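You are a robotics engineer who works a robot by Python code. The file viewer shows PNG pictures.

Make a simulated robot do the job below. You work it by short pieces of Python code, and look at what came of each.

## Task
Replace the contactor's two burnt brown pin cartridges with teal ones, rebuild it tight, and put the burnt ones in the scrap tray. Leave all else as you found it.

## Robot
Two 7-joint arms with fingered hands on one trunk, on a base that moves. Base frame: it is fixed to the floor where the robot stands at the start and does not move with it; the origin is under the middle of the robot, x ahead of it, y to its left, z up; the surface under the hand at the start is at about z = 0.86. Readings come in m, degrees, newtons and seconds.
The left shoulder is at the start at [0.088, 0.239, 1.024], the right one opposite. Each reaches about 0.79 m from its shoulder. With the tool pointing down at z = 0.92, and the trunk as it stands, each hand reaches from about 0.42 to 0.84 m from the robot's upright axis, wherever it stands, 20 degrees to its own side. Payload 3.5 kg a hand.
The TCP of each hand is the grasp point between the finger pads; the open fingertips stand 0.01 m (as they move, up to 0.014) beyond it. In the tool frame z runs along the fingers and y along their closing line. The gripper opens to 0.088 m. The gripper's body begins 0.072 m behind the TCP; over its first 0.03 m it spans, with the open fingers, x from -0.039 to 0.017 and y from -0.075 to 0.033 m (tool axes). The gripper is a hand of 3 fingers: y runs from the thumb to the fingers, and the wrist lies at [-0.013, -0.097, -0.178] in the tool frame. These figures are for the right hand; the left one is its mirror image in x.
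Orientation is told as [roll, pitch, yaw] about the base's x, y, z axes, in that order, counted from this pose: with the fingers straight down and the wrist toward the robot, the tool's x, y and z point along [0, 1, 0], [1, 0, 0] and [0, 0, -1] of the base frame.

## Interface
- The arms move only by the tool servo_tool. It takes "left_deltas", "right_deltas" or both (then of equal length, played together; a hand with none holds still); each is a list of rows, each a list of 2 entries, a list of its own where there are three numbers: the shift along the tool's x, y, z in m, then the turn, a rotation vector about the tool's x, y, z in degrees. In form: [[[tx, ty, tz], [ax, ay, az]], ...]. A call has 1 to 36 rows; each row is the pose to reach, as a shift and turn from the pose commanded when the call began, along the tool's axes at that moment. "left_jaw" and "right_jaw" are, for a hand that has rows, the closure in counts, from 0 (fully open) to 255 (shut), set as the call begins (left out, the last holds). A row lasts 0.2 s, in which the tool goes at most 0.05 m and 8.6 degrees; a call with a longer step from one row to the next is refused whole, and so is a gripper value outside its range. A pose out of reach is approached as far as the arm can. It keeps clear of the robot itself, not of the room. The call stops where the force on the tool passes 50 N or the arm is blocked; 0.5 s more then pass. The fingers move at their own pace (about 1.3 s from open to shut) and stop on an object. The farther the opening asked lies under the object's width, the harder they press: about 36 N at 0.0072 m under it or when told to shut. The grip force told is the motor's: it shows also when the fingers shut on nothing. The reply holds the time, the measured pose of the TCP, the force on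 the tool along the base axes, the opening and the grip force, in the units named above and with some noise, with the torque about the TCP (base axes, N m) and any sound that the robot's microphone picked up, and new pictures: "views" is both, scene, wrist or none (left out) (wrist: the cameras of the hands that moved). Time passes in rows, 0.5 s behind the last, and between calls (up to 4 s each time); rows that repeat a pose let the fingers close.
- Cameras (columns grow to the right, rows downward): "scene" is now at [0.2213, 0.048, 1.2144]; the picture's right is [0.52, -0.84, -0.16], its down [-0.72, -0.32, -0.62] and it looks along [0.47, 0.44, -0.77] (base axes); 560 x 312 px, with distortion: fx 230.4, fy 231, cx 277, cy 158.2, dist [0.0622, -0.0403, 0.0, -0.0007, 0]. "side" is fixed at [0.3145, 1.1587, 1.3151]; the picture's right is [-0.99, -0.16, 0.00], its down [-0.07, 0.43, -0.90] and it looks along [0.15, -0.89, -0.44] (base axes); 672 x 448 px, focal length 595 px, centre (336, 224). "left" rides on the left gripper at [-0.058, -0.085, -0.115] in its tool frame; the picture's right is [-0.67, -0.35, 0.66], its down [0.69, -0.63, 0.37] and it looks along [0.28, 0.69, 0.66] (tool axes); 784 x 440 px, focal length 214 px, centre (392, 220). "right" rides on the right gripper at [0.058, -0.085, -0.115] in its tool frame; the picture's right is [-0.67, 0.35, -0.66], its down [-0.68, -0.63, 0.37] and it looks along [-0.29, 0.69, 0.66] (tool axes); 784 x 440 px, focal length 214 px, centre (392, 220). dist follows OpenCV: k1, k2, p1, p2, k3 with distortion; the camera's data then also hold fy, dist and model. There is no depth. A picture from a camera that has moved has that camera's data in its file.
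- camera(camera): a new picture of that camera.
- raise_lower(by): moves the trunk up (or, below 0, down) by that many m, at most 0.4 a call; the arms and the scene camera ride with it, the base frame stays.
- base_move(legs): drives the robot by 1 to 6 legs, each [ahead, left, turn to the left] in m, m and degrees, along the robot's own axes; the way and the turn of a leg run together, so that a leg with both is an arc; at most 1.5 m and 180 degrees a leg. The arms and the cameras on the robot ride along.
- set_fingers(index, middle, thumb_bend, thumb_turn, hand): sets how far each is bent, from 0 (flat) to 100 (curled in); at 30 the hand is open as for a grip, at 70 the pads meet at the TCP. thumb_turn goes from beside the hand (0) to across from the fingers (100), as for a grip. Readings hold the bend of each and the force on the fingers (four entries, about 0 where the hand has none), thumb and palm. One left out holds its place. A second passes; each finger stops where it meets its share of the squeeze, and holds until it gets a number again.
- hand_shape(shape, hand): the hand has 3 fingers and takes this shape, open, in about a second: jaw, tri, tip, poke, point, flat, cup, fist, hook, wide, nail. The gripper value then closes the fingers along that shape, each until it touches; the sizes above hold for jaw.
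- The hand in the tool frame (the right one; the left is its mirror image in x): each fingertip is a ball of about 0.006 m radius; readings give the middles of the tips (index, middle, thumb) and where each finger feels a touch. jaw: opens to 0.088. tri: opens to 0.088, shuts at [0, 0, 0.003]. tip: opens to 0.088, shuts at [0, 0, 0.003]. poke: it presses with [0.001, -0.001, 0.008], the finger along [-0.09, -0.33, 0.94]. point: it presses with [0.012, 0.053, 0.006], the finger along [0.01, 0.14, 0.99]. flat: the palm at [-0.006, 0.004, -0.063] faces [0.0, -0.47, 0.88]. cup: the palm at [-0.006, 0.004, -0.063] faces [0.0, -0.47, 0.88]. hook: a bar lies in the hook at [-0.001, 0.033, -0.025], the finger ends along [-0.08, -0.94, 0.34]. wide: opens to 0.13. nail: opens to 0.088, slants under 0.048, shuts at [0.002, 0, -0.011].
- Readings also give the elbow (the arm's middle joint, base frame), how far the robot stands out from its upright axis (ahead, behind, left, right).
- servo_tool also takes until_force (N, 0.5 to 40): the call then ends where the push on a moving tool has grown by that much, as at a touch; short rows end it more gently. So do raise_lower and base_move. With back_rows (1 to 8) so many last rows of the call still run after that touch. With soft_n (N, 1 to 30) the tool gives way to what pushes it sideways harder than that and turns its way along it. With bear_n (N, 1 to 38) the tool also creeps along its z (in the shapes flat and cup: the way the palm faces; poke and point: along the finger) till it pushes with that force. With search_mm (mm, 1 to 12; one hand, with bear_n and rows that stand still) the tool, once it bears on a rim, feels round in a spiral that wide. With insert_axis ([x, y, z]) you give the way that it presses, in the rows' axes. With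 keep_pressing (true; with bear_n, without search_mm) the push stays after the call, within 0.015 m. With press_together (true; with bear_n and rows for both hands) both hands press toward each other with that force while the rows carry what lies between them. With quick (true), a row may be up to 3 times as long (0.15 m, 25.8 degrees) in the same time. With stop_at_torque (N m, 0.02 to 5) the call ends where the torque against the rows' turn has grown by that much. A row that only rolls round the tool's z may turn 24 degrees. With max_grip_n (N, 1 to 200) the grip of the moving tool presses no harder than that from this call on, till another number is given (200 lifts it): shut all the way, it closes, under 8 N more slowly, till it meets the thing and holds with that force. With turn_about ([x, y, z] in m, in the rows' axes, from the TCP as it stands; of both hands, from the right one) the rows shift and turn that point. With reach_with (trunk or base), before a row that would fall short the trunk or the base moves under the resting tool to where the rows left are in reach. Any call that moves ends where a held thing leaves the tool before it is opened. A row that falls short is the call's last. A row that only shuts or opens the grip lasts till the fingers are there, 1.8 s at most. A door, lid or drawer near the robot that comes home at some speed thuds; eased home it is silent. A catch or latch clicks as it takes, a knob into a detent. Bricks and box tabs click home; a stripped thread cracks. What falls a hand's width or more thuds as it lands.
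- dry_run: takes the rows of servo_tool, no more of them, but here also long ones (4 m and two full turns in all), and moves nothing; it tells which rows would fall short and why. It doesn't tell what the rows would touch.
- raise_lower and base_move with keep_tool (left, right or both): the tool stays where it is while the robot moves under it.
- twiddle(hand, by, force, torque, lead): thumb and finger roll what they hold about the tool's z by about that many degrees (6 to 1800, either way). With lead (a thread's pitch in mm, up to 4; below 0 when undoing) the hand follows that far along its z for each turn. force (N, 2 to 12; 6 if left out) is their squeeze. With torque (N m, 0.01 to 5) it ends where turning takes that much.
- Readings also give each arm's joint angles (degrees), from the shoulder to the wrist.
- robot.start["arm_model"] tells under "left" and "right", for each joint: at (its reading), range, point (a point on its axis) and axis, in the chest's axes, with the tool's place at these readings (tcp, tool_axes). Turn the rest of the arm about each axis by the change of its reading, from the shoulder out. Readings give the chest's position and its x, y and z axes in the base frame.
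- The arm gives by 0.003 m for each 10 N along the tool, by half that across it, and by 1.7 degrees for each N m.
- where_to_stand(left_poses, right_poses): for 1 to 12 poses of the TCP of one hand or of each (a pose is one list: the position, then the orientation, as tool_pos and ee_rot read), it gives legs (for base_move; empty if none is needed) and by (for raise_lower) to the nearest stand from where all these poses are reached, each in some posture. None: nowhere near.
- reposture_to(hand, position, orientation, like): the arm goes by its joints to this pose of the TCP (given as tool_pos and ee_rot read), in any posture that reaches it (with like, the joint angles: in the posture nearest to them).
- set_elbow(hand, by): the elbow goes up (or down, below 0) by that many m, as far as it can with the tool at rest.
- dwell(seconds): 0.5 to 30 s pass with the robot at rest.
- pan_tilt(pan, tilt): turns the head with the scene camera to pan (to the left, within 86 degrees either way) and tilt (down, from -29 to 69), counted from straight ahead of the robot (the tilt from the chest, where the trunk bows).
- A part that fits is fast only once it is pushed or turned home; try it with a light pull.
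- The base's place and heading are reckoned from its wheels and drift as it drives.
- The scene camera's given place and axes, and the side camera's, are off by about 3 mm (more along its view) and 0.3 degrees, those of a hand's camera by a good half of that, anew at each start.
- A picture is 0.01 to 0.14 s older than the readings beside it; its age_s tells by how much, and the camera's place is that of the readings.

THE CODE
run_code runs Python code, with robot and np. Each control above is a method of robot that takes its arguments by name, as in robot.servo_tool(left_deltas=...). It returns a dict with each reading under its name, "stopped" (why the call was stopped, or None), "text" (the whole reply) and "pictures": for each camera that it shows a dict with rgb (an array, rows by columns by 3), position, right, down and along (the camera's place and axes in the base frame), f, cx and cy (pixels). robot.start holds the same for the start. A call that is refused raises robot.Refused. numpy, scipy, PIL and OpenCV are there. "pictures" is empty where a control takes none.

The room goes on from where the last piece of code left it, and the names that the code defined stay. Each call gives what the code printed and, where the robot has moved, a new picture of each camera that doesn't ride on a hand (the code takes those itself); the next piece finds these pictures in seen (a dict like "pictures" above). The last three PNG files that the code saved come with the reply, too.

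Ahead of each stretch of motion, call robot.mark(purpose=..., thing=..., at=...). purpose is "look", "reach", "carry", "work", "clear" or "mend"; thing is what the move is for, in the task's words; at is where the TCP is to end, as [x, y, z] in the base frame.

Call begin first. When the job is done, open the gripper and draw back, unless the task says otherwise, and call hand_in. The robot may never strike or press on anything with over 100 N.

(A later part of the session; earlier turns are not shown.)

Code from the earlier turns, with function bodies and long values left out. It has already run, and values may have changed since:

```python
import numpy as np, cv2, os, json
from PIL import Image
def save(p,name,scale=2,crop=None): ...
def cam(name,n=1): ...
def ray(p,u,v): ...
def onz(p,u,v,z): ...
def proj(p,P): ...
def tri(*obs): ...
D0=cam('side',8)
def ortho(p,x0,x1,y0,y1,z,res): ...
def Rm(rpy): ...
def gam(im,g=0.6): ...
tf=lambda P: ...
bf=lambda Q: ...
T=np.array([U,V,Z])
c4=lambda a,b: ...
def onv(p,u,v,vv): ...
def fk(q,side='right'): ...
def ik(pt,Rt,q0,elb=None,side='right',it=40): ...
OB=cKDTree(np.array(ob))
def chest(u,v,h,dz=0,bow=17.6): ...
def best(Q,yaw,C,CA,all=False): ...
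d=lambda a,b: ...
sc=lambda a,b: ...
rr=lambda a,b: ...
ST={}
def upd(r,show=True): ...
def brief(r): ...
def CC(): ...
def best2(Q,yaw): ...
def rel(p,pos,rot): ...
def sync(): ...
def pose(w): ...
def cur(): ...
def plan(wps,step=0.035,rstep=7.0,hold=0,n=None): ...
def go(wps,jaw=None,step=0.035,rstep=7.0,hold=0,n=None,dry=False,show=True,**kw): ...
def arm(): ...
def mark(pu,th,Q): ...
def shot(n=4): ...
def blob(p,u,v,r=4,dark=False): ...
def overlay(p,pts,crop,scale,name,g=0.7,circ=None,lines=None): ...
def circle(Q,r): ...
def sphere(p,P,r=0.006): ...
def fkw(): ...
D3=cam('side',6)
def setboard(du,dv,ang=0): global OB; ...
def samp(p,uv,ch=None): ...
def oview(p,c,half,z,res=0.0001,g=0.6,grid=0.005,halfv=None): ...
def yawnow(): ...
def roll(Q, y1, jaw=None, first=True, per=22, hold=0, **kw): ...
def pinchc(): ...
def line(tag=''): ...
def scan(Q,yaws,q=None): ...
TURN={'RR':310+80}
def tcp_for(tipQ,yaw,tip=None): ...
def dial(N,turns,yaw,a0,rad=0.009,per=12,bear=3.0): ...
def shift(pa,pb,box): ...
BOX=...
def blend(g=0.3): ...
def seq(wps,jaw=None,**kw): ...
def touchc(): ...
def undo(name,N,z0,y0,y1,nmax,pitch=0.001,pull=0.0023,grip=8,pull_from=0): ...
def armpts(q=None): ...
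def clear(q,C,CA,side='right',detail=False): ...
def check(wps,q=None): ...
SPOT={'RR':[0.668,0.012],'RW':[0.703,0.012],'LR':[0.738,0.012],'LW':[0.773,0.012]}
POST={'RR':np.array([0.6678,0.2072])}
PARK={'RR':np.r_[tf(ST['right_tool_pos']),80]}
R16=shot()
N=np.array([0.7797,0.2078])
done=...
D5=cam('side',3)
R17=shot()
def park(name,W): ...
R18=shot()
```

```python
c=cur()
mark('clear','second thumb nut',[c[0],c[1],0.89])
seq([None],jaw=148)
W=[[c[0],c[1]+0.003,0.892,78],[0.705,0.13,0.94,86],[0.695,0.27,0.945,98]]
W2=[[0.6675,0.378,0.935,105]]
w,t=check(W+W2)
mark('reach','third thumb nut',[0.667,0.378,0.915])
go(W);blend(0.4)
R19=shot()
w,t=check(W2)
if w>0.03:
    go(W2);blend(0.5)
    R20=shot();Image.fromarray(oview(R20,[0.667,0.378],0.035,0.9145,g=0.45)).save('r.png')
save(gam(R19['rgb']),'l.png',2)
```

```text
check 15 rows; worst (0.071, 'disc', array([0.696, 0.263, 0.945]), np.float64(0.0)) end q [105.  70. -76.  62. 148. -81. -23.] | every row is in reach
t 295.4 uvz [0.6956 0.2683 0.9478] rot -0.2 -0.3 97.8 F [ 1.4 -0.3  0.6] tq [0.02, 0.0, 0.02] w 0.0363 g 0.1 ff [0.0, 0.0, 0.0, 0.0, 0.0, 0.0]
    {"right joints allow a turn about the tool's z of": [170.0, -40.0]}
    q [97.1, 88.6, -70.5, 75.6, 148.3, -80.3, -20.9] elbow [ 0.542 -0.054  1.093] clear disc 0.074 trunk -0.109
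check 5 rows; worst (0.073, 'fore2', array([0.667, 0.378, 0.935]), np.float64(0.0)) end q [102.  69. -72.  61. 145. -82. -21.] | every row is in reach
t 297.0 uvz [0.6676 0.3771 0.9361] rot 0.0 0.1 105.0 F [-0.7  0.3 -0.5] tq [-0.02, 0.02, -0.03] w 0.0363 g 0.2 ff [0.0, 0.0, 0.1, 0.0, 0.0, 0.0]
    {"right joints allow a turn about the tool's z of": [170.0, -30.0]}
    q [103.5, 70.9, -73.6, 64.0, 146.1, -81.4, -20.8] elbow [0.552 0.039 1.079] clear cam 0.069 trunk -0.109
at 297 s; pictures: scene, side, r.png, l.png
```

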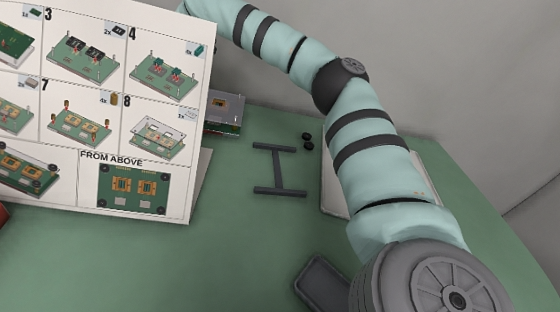

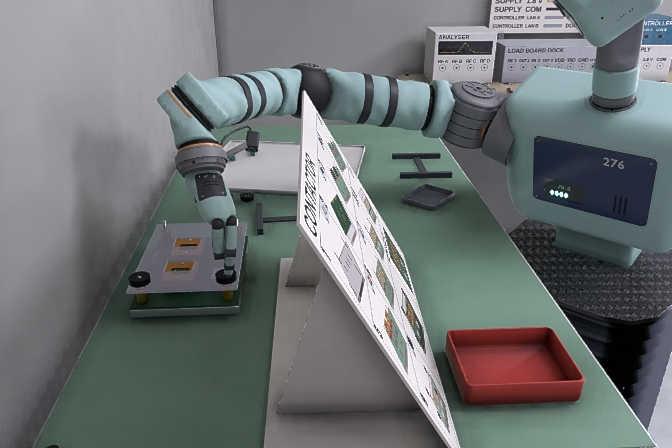

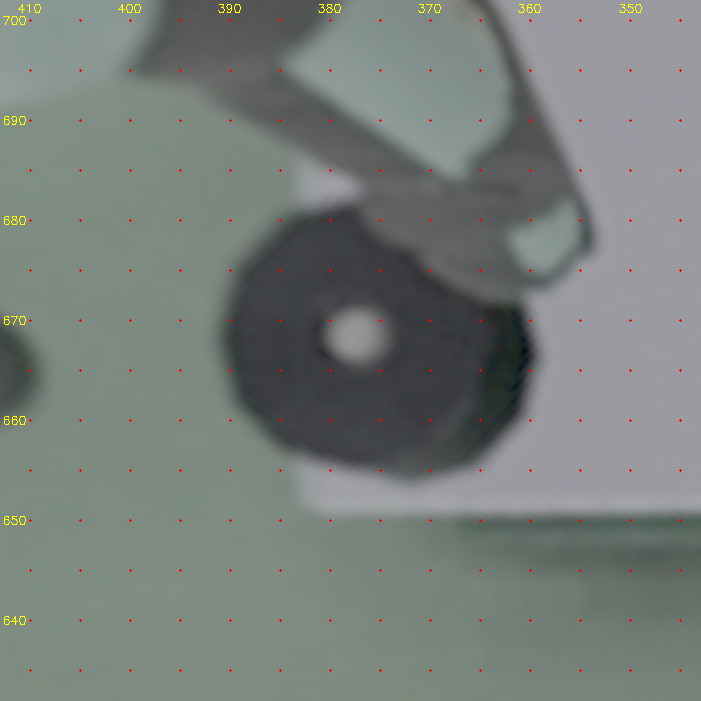

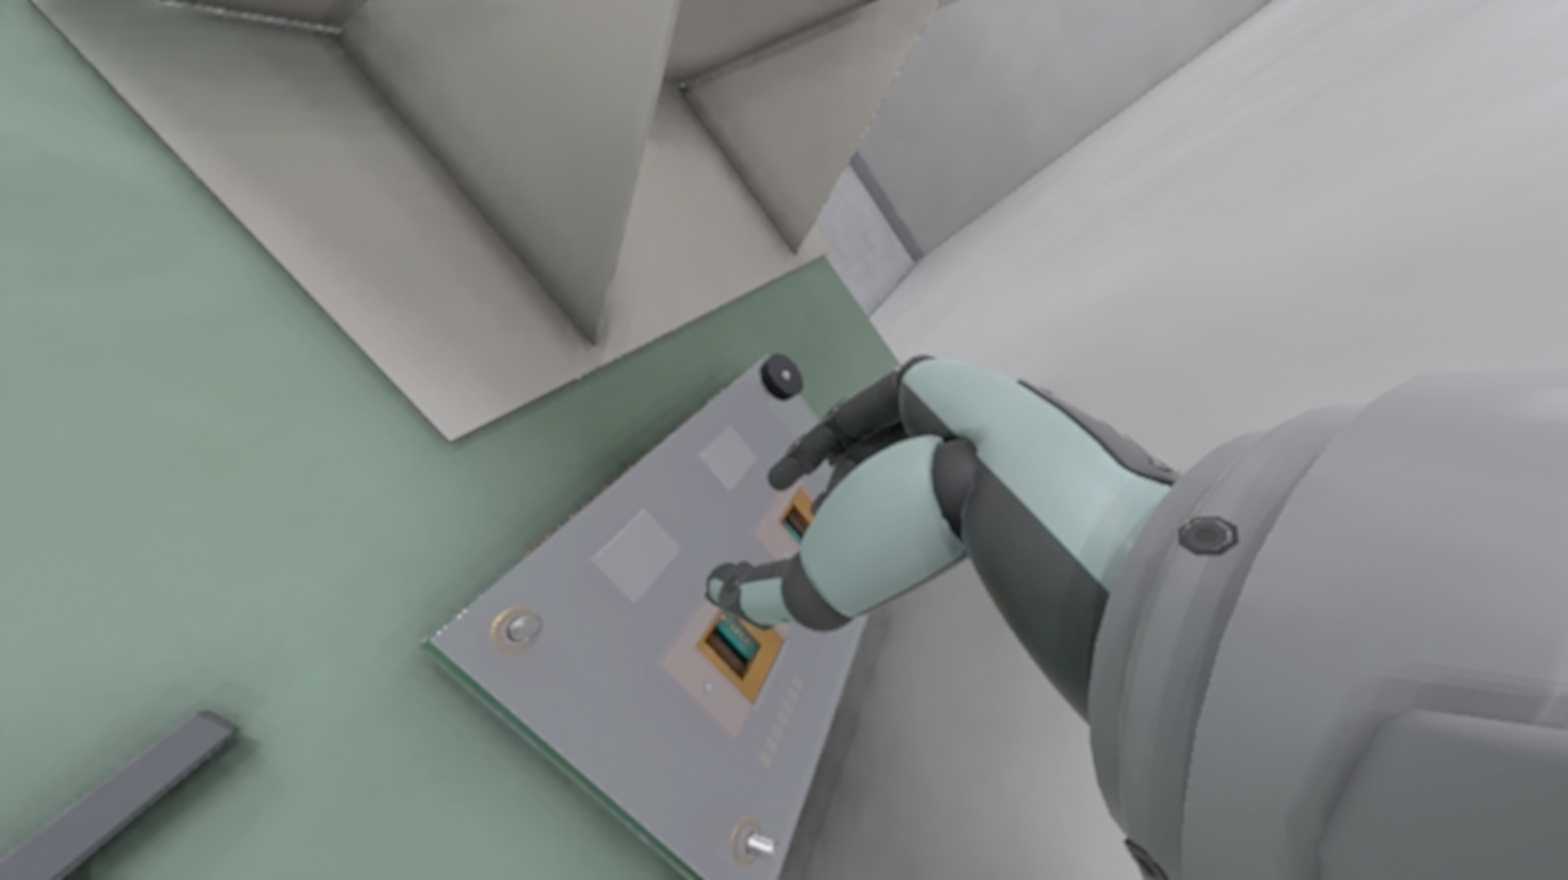

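```python
N=np.array([0.6673,0.3772]);TURN['LR']=0
scan([*N,0.915],[105,118,128,105,90,80,75,70])
def nowclear():
    C,CA=CC();return clear(ST['right_joint angles'],C,CA)
def undo(name,N,z0,y0,y1,nmax,pitch=0.001,pull=0.0023,grip=8,pull_from=1400,minclear=0.012,skipopen=False):
    for i in range(nmax):
        z=z0+pitch*TURN[name]/360
        if not(skipopen and i==0): roll([*N,z],y0,jaw=150,per=22);blend()
        cl=nowclear()
        if cl<minclear or ST['stopped'] or np.linalg.norm(ST['right_ft_force'])>3.5: line('near');arm();return 'near'
        g=12 if TURN[name]<60 else grip
        TURN[name]+=y1-y0;z1=z0+pitch*TURN[name]/360;n=int(np.ceil((y1-y0)/22))
        test=TURN[name]>=pull_from
        seq([None]+[[*N,z+(z1-z)*k/n,y0+(y1-y0)*k/n] for k in range(1,n+1)]+([[*N,z1,y1]]+[[*N,z1+pull,y1]]*3 if test else []),jaw=255,max_grip_n=g)
        f=tf(ST['right_mean force'] if test else ST['right_ft_force'])
        print(TURN[name],ST['t'],tf(ST['right_tool_pos']),'F',f.round(1),'w',ST['right_gripper_width'],'g',ST['right_grip_force'],'tz',ST['right_wrist_torque'][2],touchc(),round(cl,3))
        if ST['stopped'] or ST['right_gripper_width']<0.015: return 'trouble'
        if test and f[2]>-1.0:
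            c=cur();r=go([c[0],c[1],c[2]+0.014,c[3]],n=10,until_force=3.5,show=False);line('  lift')
            if not r['stopped']: return 'free'
    return 'on'
go([[*N,0.925,90],[*N,0.915,76]],step=0.008);blend()
mark('work','third thumb nut',[*N,0.915])
done=undo('LR',N,0.9150,76,127,5,skipopen=True);print(done);arm()
BOX['board']=(292,205,312,245);D6=cam('side',3);print({k:shift(D3,D6,b) for k,b in BOX.items() if k in('LW','board')})
```

```text
105 [101.  70. -74.  63. 145. -79. -23.] 0.0 fore2 0.079
118 [101.  64. -71.  52. 154. -92. -34.] 0.0 disc 0.068
128 [ 102.   59.  -70.   42.  160. -105.  -41.] 0.0 disc 0.055
105 [102.  70. -74.  63. 146. -79. -24.] 0.0 fore2 0.078
90 [104.  74. -79.  73. 134. -66.  -7.] 0.0 cam 0.058
80 [107.  76. -84.  78. 126. -61.   7.] 0.0 cam 0.039
75 [108.  77. -86.  81. 121. -59.  15.] 0.0 cam 0.029
70 [110.  77. -88.  83. 117. -58.  23.] 0.0 cam 0.02
t 299.3 uvz [0.6684 0.3756 0.9163] rot 0.1 -0.2 76.2 F [-0.2  0.8  0. ] tq [-0.01, 0.01, 0.02] w 0.0363 g 0.2 ff [0.0, 0.1, 0.0, 0.1, 0.1, 0.0]
    {"right joints allow a turn about the tool's z of": [140.0, -60.0]}
    q [107.7, 77.8, -84.4, 81.8, 121.7, -60.0, 13.6] elbow [0.55  0.007 1.094] clear cam 0.034 trunk -0.109
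51 301.5 [0.6677 0.3781 0.9151] F [ 0.7 -1.3  1.6] w 0.0205 g 12.0 tz -0.01 [0.0003 0.     0.0024] 0.034
102 306.0 [0.6662 0.378  0.9144] F [0.4 0.7 0.2] w 0.0194 g 11.7 tz 0.02 [ 0.0008 -0.0015  0.0029] 0.032
153 310.4 [0.6664 0.3778 0.9147] F [-2.1  0.7  0.4] w 0.0202 g 8.2 tz -0.01 [ 0.0005 -0.0006  0.003 ] 0.031
204 314.4 [0.6677 0.3779 0.9155] F [1.  2.  1.2] w 0.0222 g 7.7 tz -0.06 [ 0.0006 -0.0003  0.0026] 0.032
255 318.4 [0.6673 0.3761 0.9165] F [0.1 0.7 0.1] w 0.0225 g 8.0 tz -0.04 [ 0.0012 -0.0003  0.0024] 0.031
on
    q [95.7, 58.2, -51.7, 45.3, 149.2, -109.9, -33.2] elbow [0.546 0.097 1.036] clear disc 0.058 trunk -0.109
{'LW': array([-0.04,  0.01], dtype=float32), 'board': array([-0.02,  0.16], dtype=float32)}
at 318 s; pictures: scene, side
```

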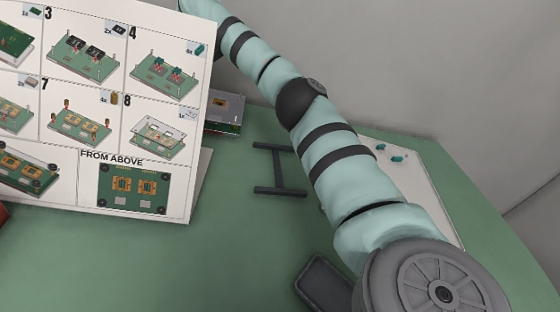

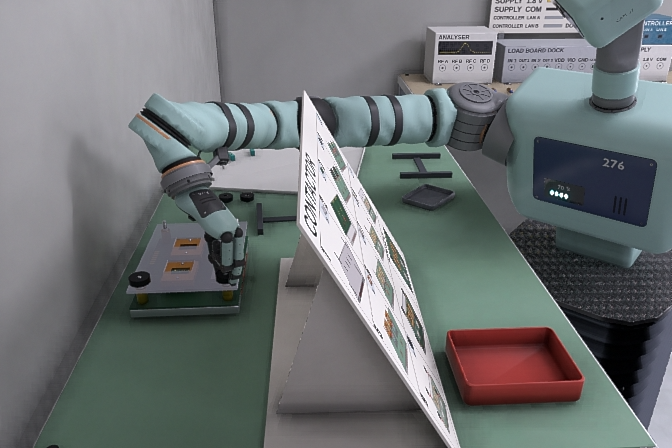

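```python
done=undo('LR',N,0.9150,72,130,12);print(done);arm()
D6=cam('side',3);print({k:shift(D3,D6,b) for k,b in BOX.items() if k in('LW','board')})
```

```text
313 322.5 [0.6671 0.3786 0.9155] F [-0.3 -0.   1.4] w 0.0215 g 8.7 tz -0.03 [ 0.0001 -0.0012  0.0024] 0.023
371 327.0 [0.6665 0.3785 0.9168] F [-0.  -0.5  0.4] w 0.0225 g 7.7 tz -0.02 [ 0.0003 -0.0014  0.0022] 0.023
429 331.2 [0.6674 0.3782 0.9147] F [0.9 0.4 0.2] w 0.0245 g 7.5 tz -0.01 [ 0.0013 -0.0006  0.0027] 0.024
487 335.4 [0.6666 0.3776 0.9157] F [ 0.1 -1.2  0.8] w 0.0221 g 7.9 tz -0.03 [ 0.0003 -0.0002  0.0029] 0.024
545 339.8 [0.667  0.3774 0.9161] F [ 2.  -1.8  0.1] w 0.0219 g 7.6 tz -0.04 [ 0.0013 -0.0004  0.0029] 0.023
603 343.6 [0.6679 0.3769 0.916 ] F [ 0.4  1.1 -0.9] w 0.0241 g 4.6 tz -0.04 [ 0.0008 -0.0001  0.0028] 0.025
661 347.6 [0.668  0.3771 0.9167] F [0.  0.  0.5] w 0.0218 g 8.0 tz -0.01 [0.0006 0.0003 0.0028] 0.024
719 351.8 [0.6682 0.3772 0.9167] F [ 1.2  0.6 -0.8] w 0.022 g 8.0 tz -0.03 [ 0.0011 -0.0003  0.0028] 0.025
777 355.9 [0.6682 0.3767 0.9157] F [ 0.5  0.1 -0.2] w 0.0221 g 8.2 tz 0.0 [0.0013 0.0001 0.0021] 0.025
835 359.7 [0.6673 0.3764 0.9176] F [-0.7  0.7 -0.5] w 0.0222 g 8.2 tz -0.01 [ 0.0012 -0.      0.002 ] 0.025
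893 364.3 [0.6668 0.3768 0.918 ] F [ 0.2  1.5 -0.5] w 0.0227 g 7.8 tz -0.03 [ 0.0009 -0.0011  0.0021] 0.026
951 368.6 [0.6669 0.3779 0.9178] F [ 1.5  0.6 -0.4] w 0.0232 g 7.7 tz -0.04 [0.0012 0.0003 0.0032] 0.026
on
    q [95.8, 55.8, -48.2, 41.7, 148.9, -115.3, -34.0] elbow [0.545 0.105 1.036] clear disc 0.054 trunk -0.109
{'LW': array([-0.01,  0.02], dtype=float32), 'board': array([-0.02,  0.14], dtype=float32)}
at 369 s; pictures: scene, side
```

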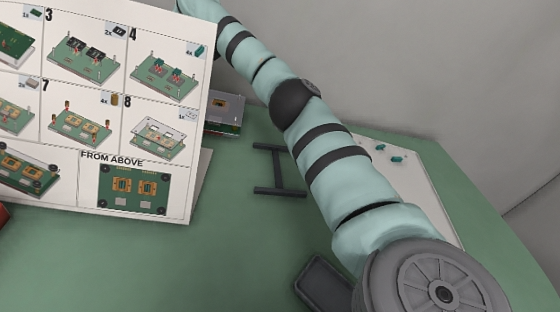

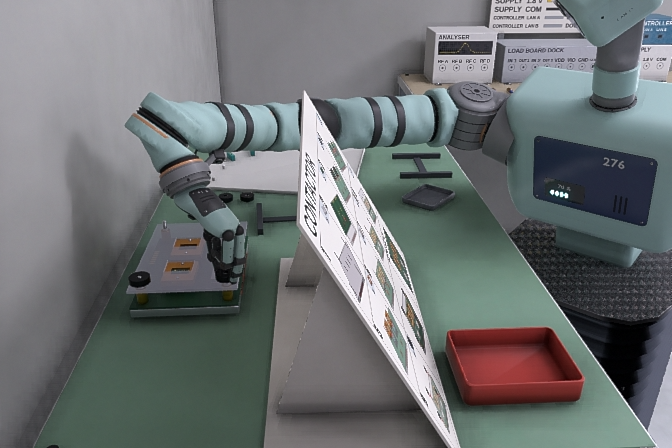

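```python
if done=='on':
    done=undo('LR',N,0.9150,72,130,14);print(done);arm()
D6=cam('side',3);print({k:shift(D3,D6,b) for k,b in BOX.items() if k in('LW','board')})
R21=shot();save(gam(R21['rgb']),'r.png',5,(315,205,435,325))
```

```text
1009 372.5 [0.6673 0.3767 0.9186] F [-0.2  0.5 -1.7] w 0.0205 g 4.8 tz -0.02 [ 0.0006 -0.0009  0.0024] 0.025
1067 376.6 [0.6669 0.378  0.9184] F [-0.6  3.   0.2] w 0.022 g 7.0 tz -0.04 [ 0.0001 -0.001   0.0028] 0.026
1125 380.9 [0.669  0.3765 0.9185] F [-0.2  0.8  0.5] w 0.021 g 3.5 tz 0.0 [-0.0001 -0.0001  0.0033] 0.024
1183 385.2 [0.6683 0.3772 0.9179] F [1.  0.7 0.3] w 0.0217 g 7.9 tz 0.01 [ 0.0011 -0.0009  0.0032] 0.025
1241 389.4 [0.6675 0.3768 0.9185] F [0.4 1.  0.1] w 0.0224 g 8.0 tz -0.03 [0.0009 0.0005 0.0022] 0.024
1299 393.5 [0.6679 0.3773 0.9173] F [0.6 0.4 0.2] w 0.0242 g 6.9 tz -0.03 [ 0.0002 -0.0007  0.0024] 0.026
1357 397.5 [0.6683 0.3776 0.9179] F [0.1 0.5 1.2] w 0.0232 g 7.6 tz -0.02 [ 0.     -0.0003  0.0026] 0.026
1415 402.2 [0.6663 0.3777 0.9208] F [ 0.2 -0.4 -2.8] w 0.0223 g 8.4 tz -0.06 [ 0.0007 -0.0004  0.0027] 0.026
1473 407.2 [0.6683 0.3771 0.9219] F [-1.2 -1.  -2.8] w 0.0209 g 8.3 tz -0.03 [0.0003 0.     0.003 ] 0.025
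1531 412.0 [0.6673 0.3768 0.9204] F [-2.4  0.3 -2.6] w 0.0204 g 7.8 tz 0.03 [-0.0007 -0.0001  0.0027] 0.024
1589 417.9 [0.667  0.3774 0.9212] F [ 0.3 -1.1 -3.3] w 0.0218 g 8.0 tz 0.01 [ 0.0003 -0.0008  0.0022] 0.025
1647 422.8 [0.6664 0.3772 0.9206] F [-0.4 -0.1 -2.2] w 0.0216 g 8.4 tz 0.03 [0.0005 0.0003 0.0019] 0.024
1705 427.7 [0.6665 0.3759 0.9203] F [-0.9 -0.6 -3.7] w 0.0215 g 8.1 tz -0.01 [0.0005 0.0002 0.0024] 0.024
1763 433.3 [0.668  0.3777 0.9209] F [-0.4 -0.7 -2.3] w 0.0227 g 8.5 tz -0.04 [ 0.0007 -0.0006  0.0026] 0.025
on
    q [95.6, 54.4, -44.5, 40.4, 147.0, -118.3, -32.1] elbow [0.543 0.109 1.034] clear disc 0.053 trunk -0.11
{'LW': array([-0.02, -0.02], dtype=float32), 'board': array([-0.02,  0.15], dtype=float32)}
at 433 s; pictures: scene, side, r.png
```

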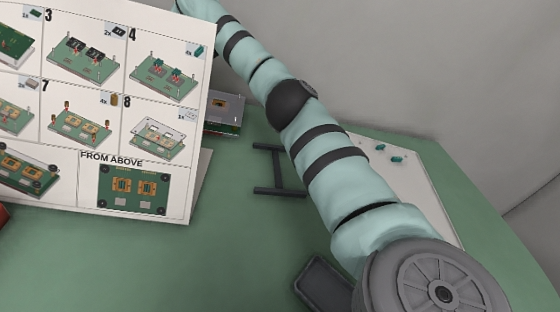

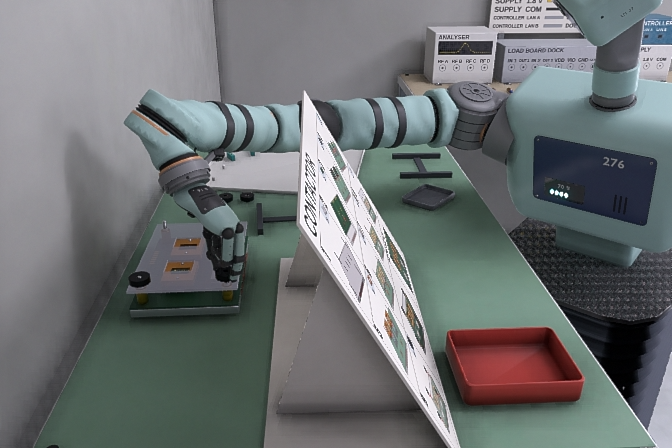

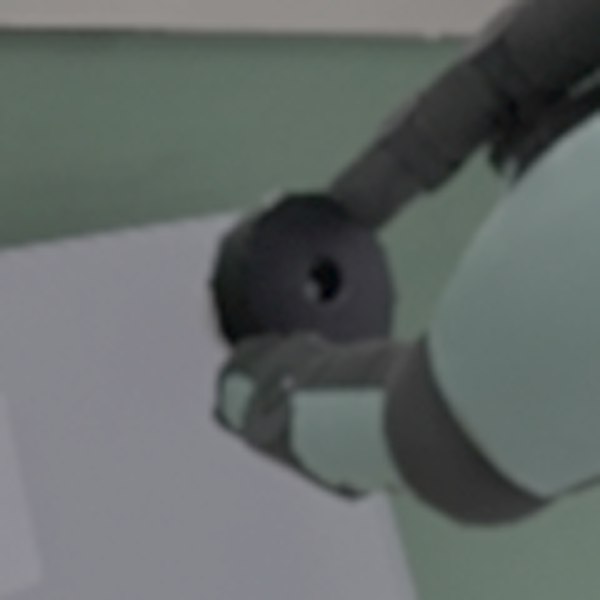

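```python
done=undo('LR',N,0.9138,72,130,12,grip=10);print(done);arm()
R21=shot();save(gam(R21['rgb']),'r.png',5,(315,205,435,325))
```

```text
1821 438.0 [0.6682 0.3773 0.9204] F [-3.1 -2.1 -0.6] w 0.0217 g 10.3 tz -0.02 [-0.0008 -0.0004  0.0027] 0.026
  lift t 440.3 [0.6689 0.3766 0.9356] [0.3, -0.1] 130.2 F [-0.2  0.8  1. ] tz 0.01 w 0.0215 g 4.7 pc [0.6699 0.3762 0.933 ]
free
    q [97.9, 54.5, -46.2, 38.6, 148.9, -119.7, -31.4] elbow [0.54  0.112 1.044] clear disc 0.052 trunk -0.11
at 440 s; pictures: scene, side, r.png
```

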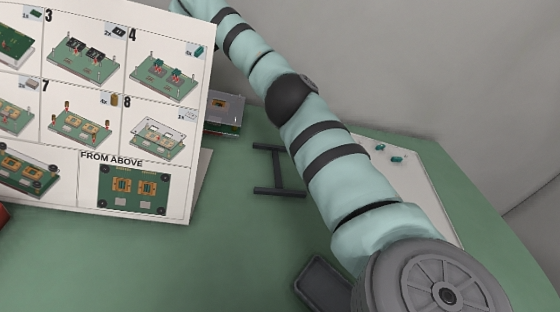

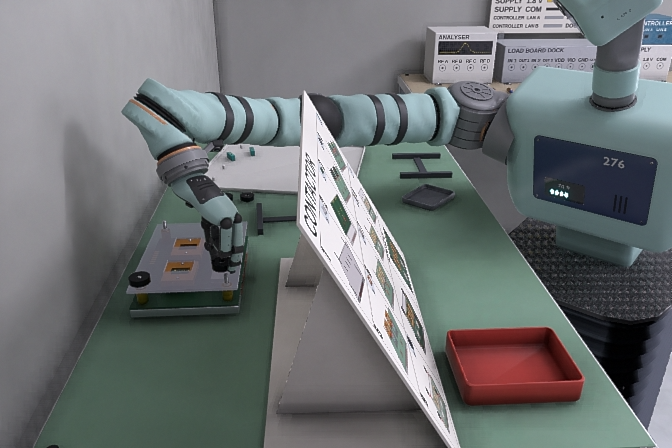

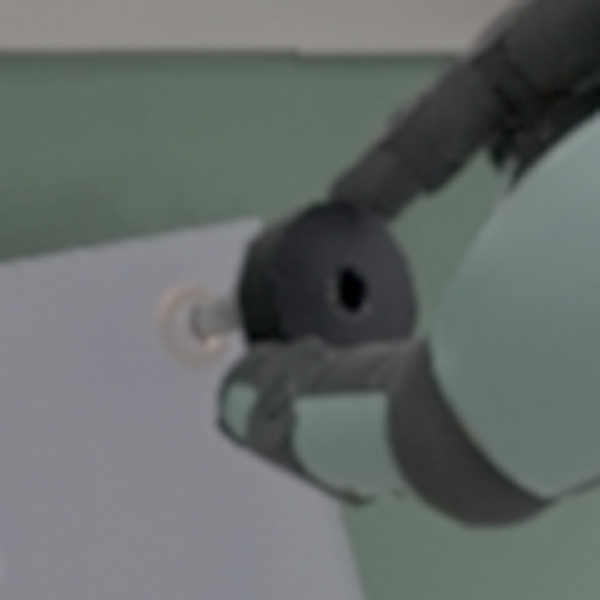

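```python
POST['LR']=N.copy()
def park(name,W,yaw):
    sp=SPOT[name];W=W+[[sp[0],sp[1]+0.012,0.90,yaw],[*sp,0.8765,yaw]]
    w,t=check(W);assert w>0.0 and t.startswith('every')
    mark('carry','thumb nut',[*sp,0.871])
    go(W,jaw=255,max_grip_n=8);blend(0.5)
    r=go([*sp,0.866,yaw],n=8,until_force=2.5);print(ST.get('right_touch'))
    PARK[name]=np.r_[tf(ST['right_tool_pos']),yaw]
park('LR',[[0.675,0.36,0.944,122],[0.705,0.25,0.944,98],[0.73,0.12,0.935,76]],68)
R22=shot();save(gam(R22['rgb']),'r.png',4,(220,120,450,330))
```

```text
check 16 rows; worst (0.054, 'disc', array([0.67 , 0.371, 0.94 ]), np.float64(0.0)) end q [ 81. 121. -86.  86. 161. -56. -41.] | every row is in reach
t 444.0 uvz [0.7392 0.0112 0.8747] rot -0.2 0.5 68.2 F [-0.3  0.6 -0.3] tq [0.02, -0.01, 0.01] w 0.0236 g 3.8 ff [2.8, 0.0, 0.0, 0.0, 2.7, 0.0]
    {"right joints allow a turn about the tool's z of": [170.0, 0.0]}
    q [71.3, 121.4, -78.8, 85.7, 164.5, -55.6, -43.7] elbow [ 0.455 -0.186  1.13 ] clear knuck 0.068 trunk -0.11
STOPPED: stopped in row 7 (right hand): the force on the tool changed by as much as was asked; the commanded pose now lies on the row's line, as far along as the tool got
t 446.0 uvz [0.7394 0.0106 0.8703] rot -0.1 0.0 68.2 F [-1.3 -0.2  0.2] tq [0.01, 0.01, -0.02] w 0.0223 g 4.9 ff [3.9, 0.1, 0.0, 0.1, 3.6, 0.1]
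    {"right joints allow a turn about the tool's z of": [40.0, 0.0], 'stopped in row 7 (right hand)': "the force on the tool changed by as much as was asked; the commanded pose now lies on the row's line, as far along as the tool got"}
    q [71.7, 121.2, -80.1, 85.9, 165.2, -54.6, -44.9] elbow [ 0.452 -0.184  1.128] clear knuck 0.068 trunk -0.11
[[-0.0014, 0.0118, 0.0035], None, [-0.0004, -0.0137, 0.0019]]
at 446 s; pictures: scene, side, r.png
```

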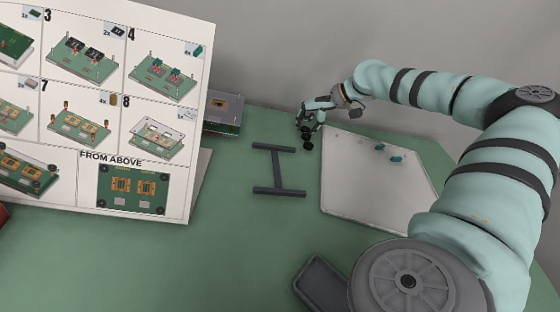

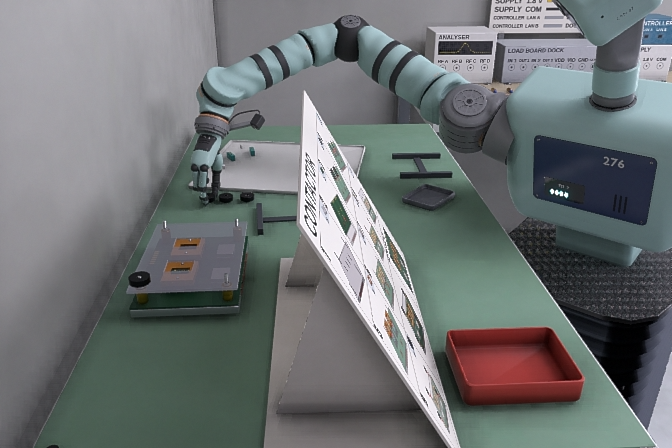

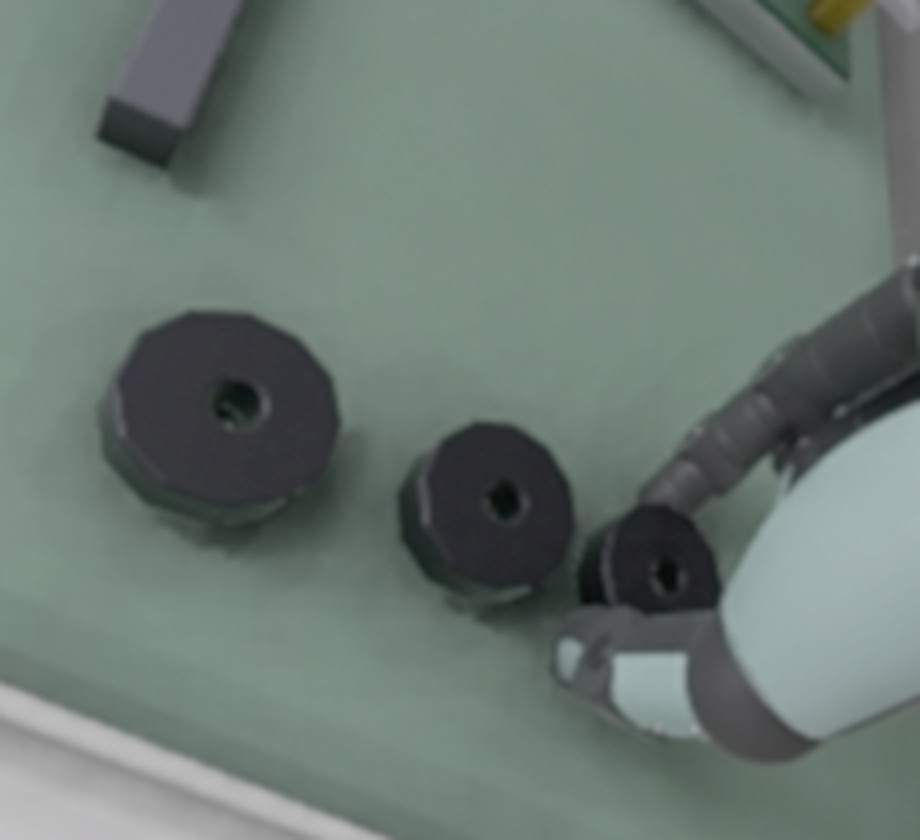

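```python
def clear(q,C,CA,side='right',detail=False):
    p,R,pts,axs=fk(q,side); P=tf(C+pts@CA.T); Rw=T@CA@R; pw=tf(C+CA@p)
    segs=[('upper',P[1],P[3],.048,.048),('fore',P[3],P[4],.048,.04),('fore2',P[4],P[5],.04,.038),('disc',P[5],P[5],.048,.048),('wrist',P[5],P[6],.04,.036),('cam',P[6],pw+Rw@[0.062,-0.095,-0.125],.02,.02),('palm',P[6],pw+Rw@[-0.005,0,-0.08],.035,.028),('knuck',pw+Rw@[-0.003,0.027,-0.06],pw+Rw@[0,0.027,-0.01],.016,.01),('thumb',pw+Rw@[0,-0.04,-0.09],pw+Rw@[0,-0.03,-0.01],.018,.01)]
    out={}
    for n,a,b,r1,r2 in segs:
        t=np.linspace(0,1,12);X=a+t[:,None]*(b-a);r=r1+t*(r2-r1)
        d=OB.query(X)[0]-r; w=0.84-X[:,0]-r+(0.02 if n=='knuck' else 0)
        out[n]=min(d.min(),w.min(), (X[:,2]-r-0.88).min() if n in('upper','fore','fore2') else 1)
    return out if detail else min(out.values())
c=cur()
mark('clear','third thumb nut',[c[0],c[1],0.89])
seq([None],jaw=148)
N=np.array([0.7793,0.3778]);TURN['LW']=0
W=[[c[0],c[1]+0.003,0.892,66],[0.745,0.13,0.942,60],[0.765,0.29,0.945,50],[*N,0.936,40]]
w,t=check(W)
mark('reach','fourth thumb nut',[*N,0.915])
if w>0.02 and t.startswith('every'):
    go(W);blend(0.5)
    R23=shot();Image.fromarray(oview(R23,N,0.035,0.9145,g=0.45)).save('r.png');save(gam(R23['rgb']),'l.png',2)
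    scan([*N,0.915],[40,55,68,74,40,20,10,0,-8])
```

```text
check 15 rows; worst (0.03, 'palm', array([0.779, 0.378, 0.936]), np.float64(0.0)) end q [100.  63. -62.  54.  98. -79.  44.] | every row is in reach
t 451.0 uvz [0.7786 0.3795 0.9377] rot 0.0 0.0 39.9 F [-0.   0.3 -0.4] tq [0.02, -0.02, 0.03] w 0.0373 g 0.1 ff [0.0, 0.0, 0.0, 0.0, 0.0, 0.0]
    {"right joints allow a turn about the tool's z of": [60.0, -40.0]}
    q [99.8, 63.9, -61.7, 55.4, 97.7, -79.7, 45.4] elbow [0.549 0.072 1.061] clear palm 0.031 trunk -0.11
40 [ 97.  64. -62.  56.  96. -76.  45.] 0.0 palm 0.029
55 [ 95.  62. -57.  50. 105. -75.  22.] 0.0 palm 0.029
68 [ 96.  59. -53.  41. 113. -79.   2.] 0.0 palm 0.028
74 [ 97.  57. -51.  35. 117. -82.  -7.] 0.0 disc 0.027
40 [ 98.  64. -65.  56.  97. -75.  45.] 0.0 palm 0.029
20 [102.  62. -71.  57.  91. -83.  73.] 0.0 palm 0.031
10 [104.  59. -73.  55.  90. -89.  85.] 0.0 palm 0.032
0 [106.  56. -76.  51.  91. -95.  96.] 0.0 palm 0.033
-8 [ 107.   53.  -77.   46.   92. -100.  104.] 0.0 fore2 0.027
at 451 s; pictures: scene, side, r.png, l.png
```

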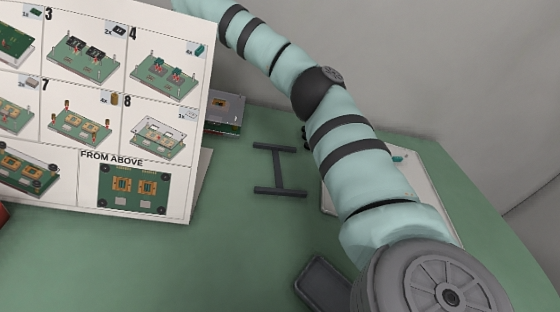

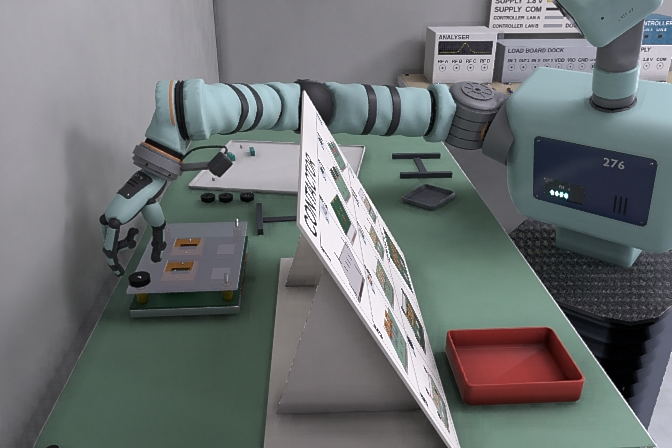

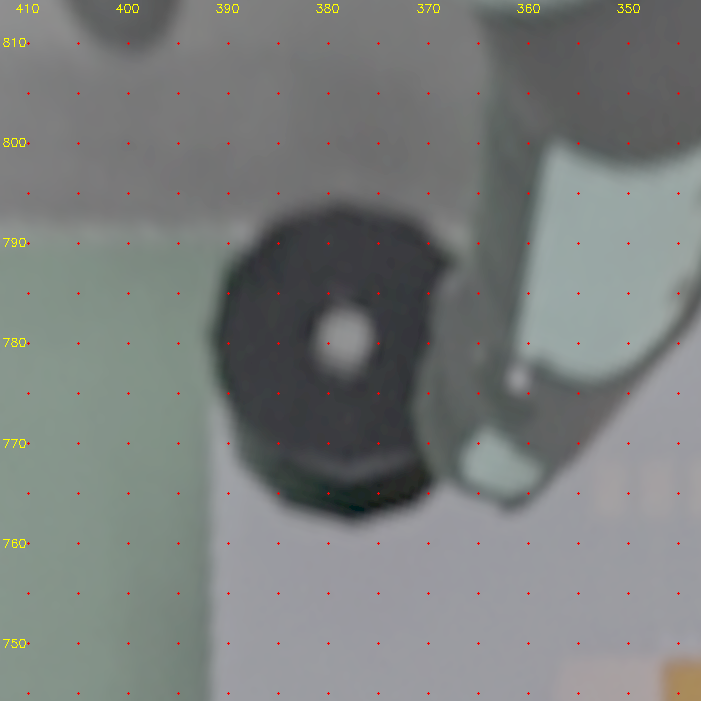

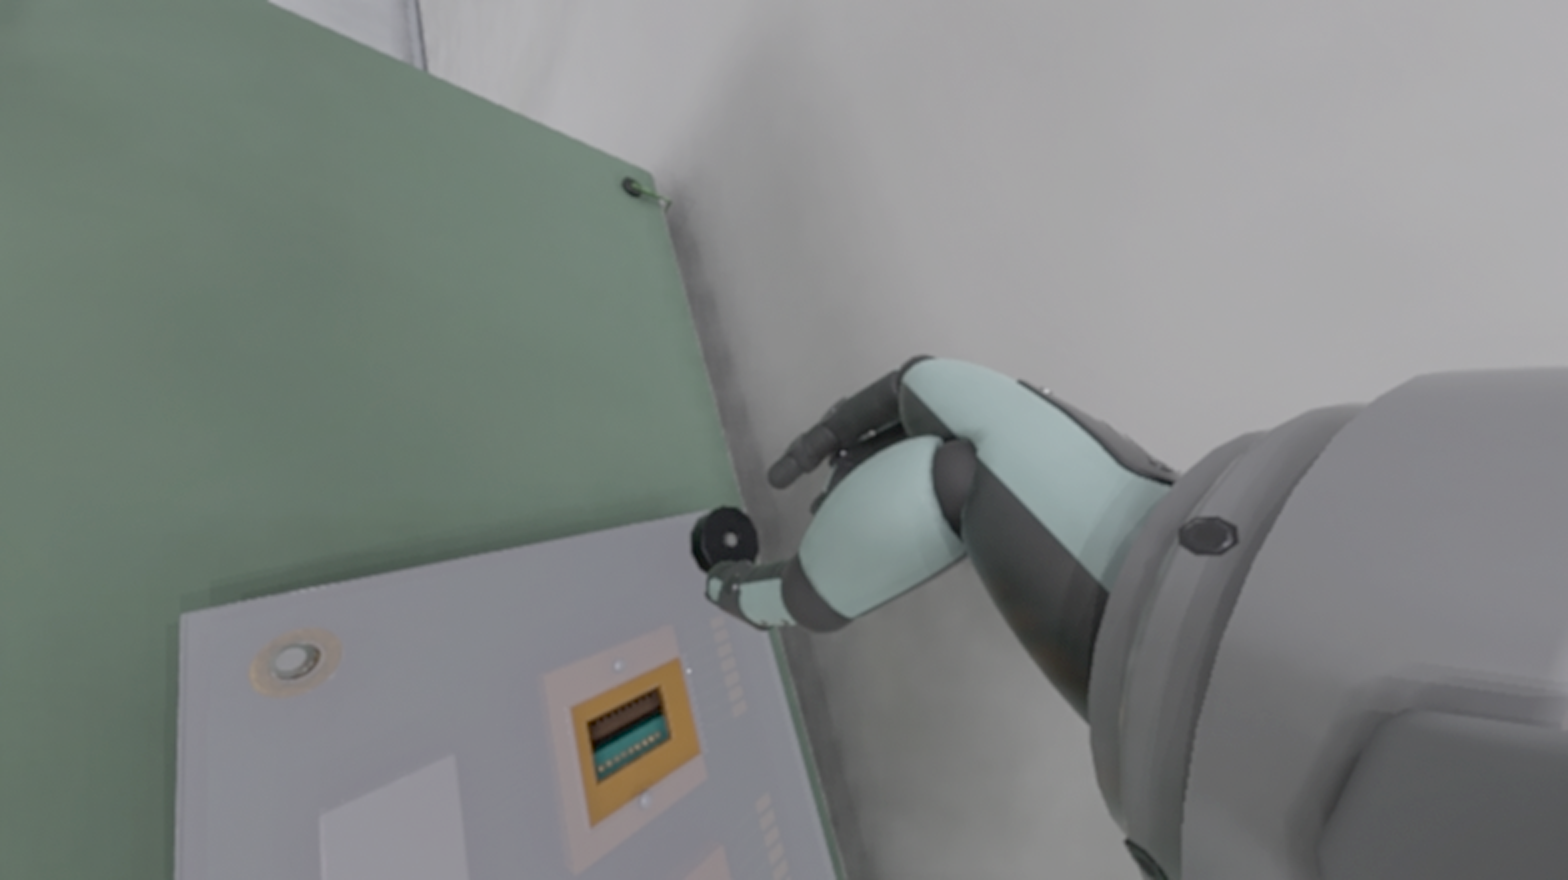

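```python
N=np.array([0.7792,0.3778])
go([[*N,0.925,20],[*N,0.915,2]],step=0.008);blend()
mark('work','fourth thumb nut',[*N,0.915])
done=undo('LW',N,0.9146,2,72,12,skipopen=True,grip=10,pitch=0.0009);print(done);arm()
D6=cam('side',3);print({k:shift(D3,D6,b) for k,b in BOX.items() if k in('board',)},shift(D0,D6,(212,296,245,320)))
```

```text
t 452.6 uvz [0.7791 0.3803 0.9155] rot 0.2 0.0 1.9 F [-0.2  0.2  0.4] tq [0.0, 0.0, -0.03] w 0.0373 g 0.1 ff [0.1, 0.1, 0.0, 0.1, 0.0, 0.0]
    {"right joints allow a turn about the tool's z of": [30.0, -70.0]}
    q [104.6, 57.0, -73.1, 52.4, 90.0, -94.8, 94.1] elbow [0.541 0.113 1.07 ] clear palm 0.033 trunk -0.11
70 454.9 [0.7787 0.3783 0.916 ] F [-4.3  1.7  0.5] w 0.0186 g 12.3 tz 0.0 [ 0.0001 -0.0018  0.0035] 0.033
140 460.0 [0.7801 0.3783 0.9144] F [0.2 2.1 0.4] w 0.0174 g 10.1 tz -0.03 [ 0.001  -0.0004  0.0031] 0.034
210 464.7 [0.7802 0.3782 0.9142] F [-0.2 -0.4 -0.8] w 0.0222 g 9.9 tz -0.01 [ 0.0006 -0.0001  0.0026] 0.034
280 469.1 [0.7794 0.377  0.9152] F [ 0.1 -0.7 -0.6] w 0.0223 g 10.5 tz -0.03 [ 0.0007 -0.0001  0.0027] 0.035
350 473.9 [0.7792 0.3768 0.9149] F [-1. -1.  0.] w 0.0221 g 9.3 tz -0.01 [ 0.0009 -0.0001  0.0026] 0.035
420 478.1 [0.7779 0.3778 0.9154] F [-1.5 -1.4  0.7] w 0.025 g 10.2 tz -0.05 [ 0.001  -0.0003  0.0022] 0.035
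490 482.7 [0.7798 0.3782 0.915 ] F [ 0.8 -1.8  0.5] w 0.0221 g 9.9 tz -0.05 [-0.0001  0.0004  0.0024] 0.035
560 487.0 [0.7798 0.3788 0.9151] F [-0.6 -0.8  0.4] w 0.0228 g 10.4 tz -0.01 [0.0004 0.0003 0.0023] 0.035
630 491.2 [0.7788 0.3773 0.9157] F [-1.4 -0.3  1. ] w 0.0235 g 9.8 tz -0.03 [0.0007 0.0001 0.003 ] 0.034
700 495.8 [0.7792 0.3778 0.9157] F [ 1.8 -0.3 -0.7] w 0.0228 g 10.0 tz -0.02 [0.0001 0.0005 0.0023] 0.035
770 500.4 [0.778  0.3773 0.9146] F [ 0.7  0.  -0.2] w 0.0218 g 4.2 tz -0.05 [ 0.0001 -0.0003  0.0024] 0.034
840 505.3 [0.7794 0.379  0.916 ] F [2.  1.4 0.1] w 0.0216 g 10.1 tz -0.06 [ 0.0005 -0.0001  0.0022] 0.034
on
    q [97.2, 58.6, -54.8, 37.3, 118.6, -80.4, -4.3] elbow [0.547 0.092 1.045] clear palm 0.029 trunk -0.11
{'board': array([-0.01,  0.16], dtype=float32)} [-0.37 -0.37]
at 505 s; pictures: scene, side
```

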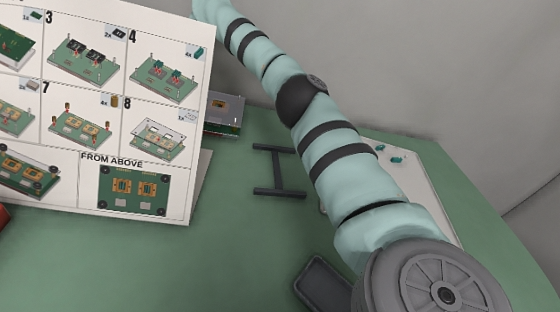

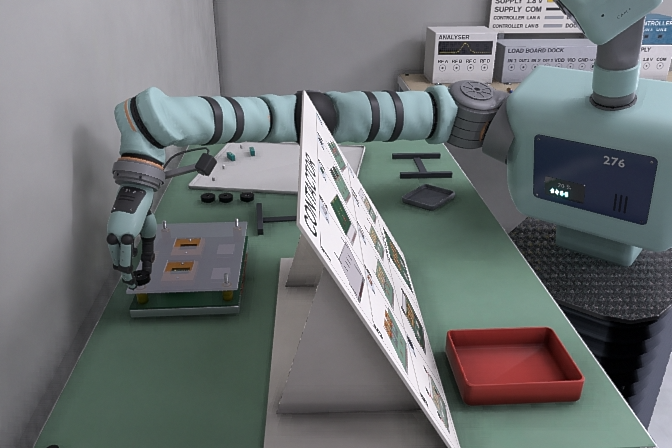

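```python
if done=='on':
    done=undo('LW',N,0.9146,2,72,14,grip=10,pitch=0.0009,pull_from=1500);print(done);arm()
D6=cam('side',3);print({k:shift(D3,D6,b) for k,b in BOX.items() if k in('board',)},shift(D0,D6,(212,296,245,320)))
R24=shot();save(gam(R24['rgb']),'r.png',5,(315,205,435,325))
```

```text
910 510.0 [0.7793 0.3764 0.9169] F [ 2.6  2.6 -1.7] w 0.0204 g 10.2 tz -0.04 [0.0003 0.0008 0.0031] 0.034
980 514.6 [0.78   0.3764 0.917 ] F [ 1.5 -0.7  0.1] w 0.0233 g 10.5 tz -0.02 [0.0003 0.0004 0.002 ] 0.032
1050 519.2 [0.7803 0.3773 0.9175] F [ 1.4 -1.2  1.4] w 0.0243 g 9.9 tz -0.02 [0.0005 0.0003 0.0025] 0.031
1120 524.1 [0.7793 0.3782 0.918 ] F [ 1.2  1.1 -0.7] w 0.0191 g 10.3 tz -0.05 [ 0.0002 -0.0008  0.0033] 0.032
1190 528.7 [0.7789 0.3789 0.9168] F [-2.3 -0.1  0.8] w 0.0229 g 10.1 tz 0.01 [0.0008 0.     0.0027] 0.029
1260 533.3 [0.779  0.3784 0.9165] F [-1.1  0.6 -0.1] w 0.0226 g 9.7 tz -0.03 [0.001  0.0012 0.0024] 0.03
1330 537.9 [0.7799 0.3763 0.9164] F [ 0.8 -0.9  0.6] w 0.0223 g 11.0 tz -0.01 [ 0.0001 -0.0004  0.0032] 0.027
1400 542.7 [0.7806 0.3788 0.9166] F [ 1.3 -0.1  0.1] w 0.0235 g 9.3 tz -0.01 [ 0.0002 -0.0001  0.0028] 0.029
1470 547.0 [0.7804 0.3768 0.9183] F [-0.9  0.3  0.4] w 0.0216 g 10.2 tz -0.05 [ 0.0011 -0.0002  0.0024] 0.027
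1540 551.7 [0.7795 0.3772 0.9187] F [-2.4 -0.5 -2. ] w 0.0224 g 9.8 tz 0.01 [0.0008 0.0001 0.0026] 0.025
1610 557.0 [0.7788 0.377  0.9221] F [ 0.1  0.2 -0.2] w 0.0211 g 9.9 tz 0.01 [0.0008 0.0005 0.0033] 0.025
  lift t 559.2 [0.7804 0.3788 0.9339] [0.3, 0.5] 72.0 F [-0.3 -0.1  0. ] tz 0.01 w 0.0211 g 9.5 pc [0.781  0.3787 0.9313]
free
    q [103.0, 59.3, -65.2, 34.9, 126.1, -80.0, -5.1] elbow [0.544 0.098 1.065] clear palm 0.029 trunk -0.11
{'board': array([-0.01,  0.14], dtype=float32)} [-0.37 -0.4 ]
at 559 s; pictures: scene, side, r.png
```

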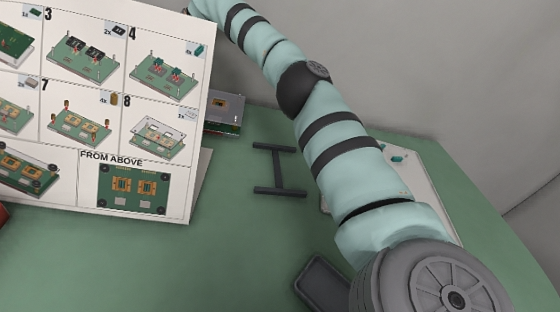

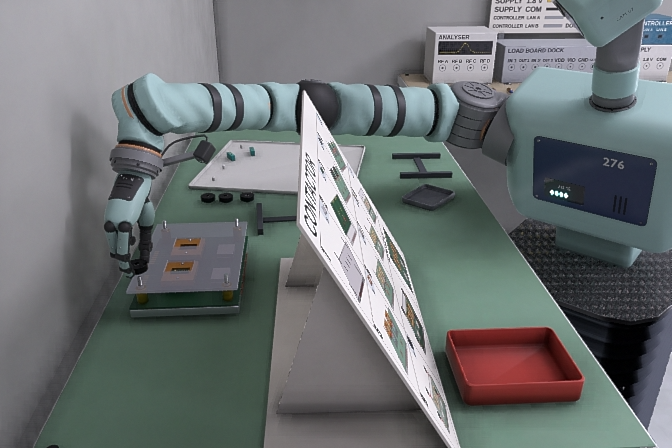

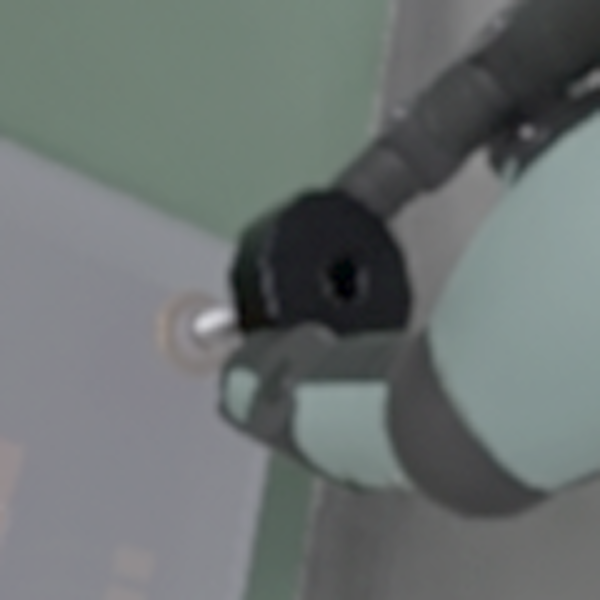

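```python
POST['LW']=N.copy();SPOT['LW']=[0.778,0.015]
park('LW',[[0.775,0.362,0.944,69],[0.76,0.25,0.946,64],[0.765,0.12,0.937,60]],58)
Image.fromarray(oview(R16,[0.725,0.295],0.08,0.9034,res=0.0002,g=0.6,halfv=0.11,grid=0.01)).save('a.png')
Image.fromarray(oview(R19,[0.725,0.295],0.08,0.9034,res=0.0002,g=0.6,halfv=0.11,grid=0.01)).save('l.png')
Image.fromarray(oview(R23,[0.725,0.295],0.08,0.9034,res=0.0002,g=0.6,halfv=0.11,grid=0.01)).save('r.png')
```

```text
check 14 rows; worst (0.03, 'palm', array([0.778, 0.015, 0.877]), np.float64(0.0)) end q [ 76. 116. -81.  79. 156. -53. -32.] | every row is in reach
t 562.9 uvz [0.7778 0.0157 0.8768] rot -0.1 0.4 58.0 F [-0.2  0.3 -0.3] tq [0.01, 0.02, 0.01] w 0.0223 g 8.2 ff [6.7, 0.0, 0.0, 0.1, 6.8, 0.0]
    {"right joints allow a turn about the tool's z of": [130.0, -10.0]}
    q [73.9, 116.5, -78.8, 79.1, 156.0, -53.5, -31.2] elbow [ 0.472 -0.176  1.118] clear palm 0.031 trunk -0.11
STOPPED: stopped in row 7 (right hand): the force on the tool changed by as much as was asked; the commanded pose now lies on the row's line, as far along as the tool got
t 564.9 uvz [0.7766 0.0152 0.8712] rot 0.2 0.0 57.8 F [-0.3  0.2 -0.4] tq [-0.05, 0.02, 0.04] w 0.0226 g 8.1 ff [7.2, 0.1, 0.0, 0.0, 7.1, 0.1]
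    {"right joints allow a turn about the tool's z of": [130.0, -10.0], 'stopped in row 7 (right hand)': "the force on the tool changed by as much as was asked; the commanded pose now lies on the row's line, as far along as the tool got"}
    q [73.5, 116.3, -79.7, 79.2, 157.2, -52.3, -32.8] elbow [ 0.471 -0.173  1.12 ] clear palm 0.031 trunk -0.111
[[0.0009, 0.0133, 0.0027], None, [-0.0004, -0.0137, 0.0019]]
at 565 s; pictures: scene, side, a.png, l.png, r.png
```

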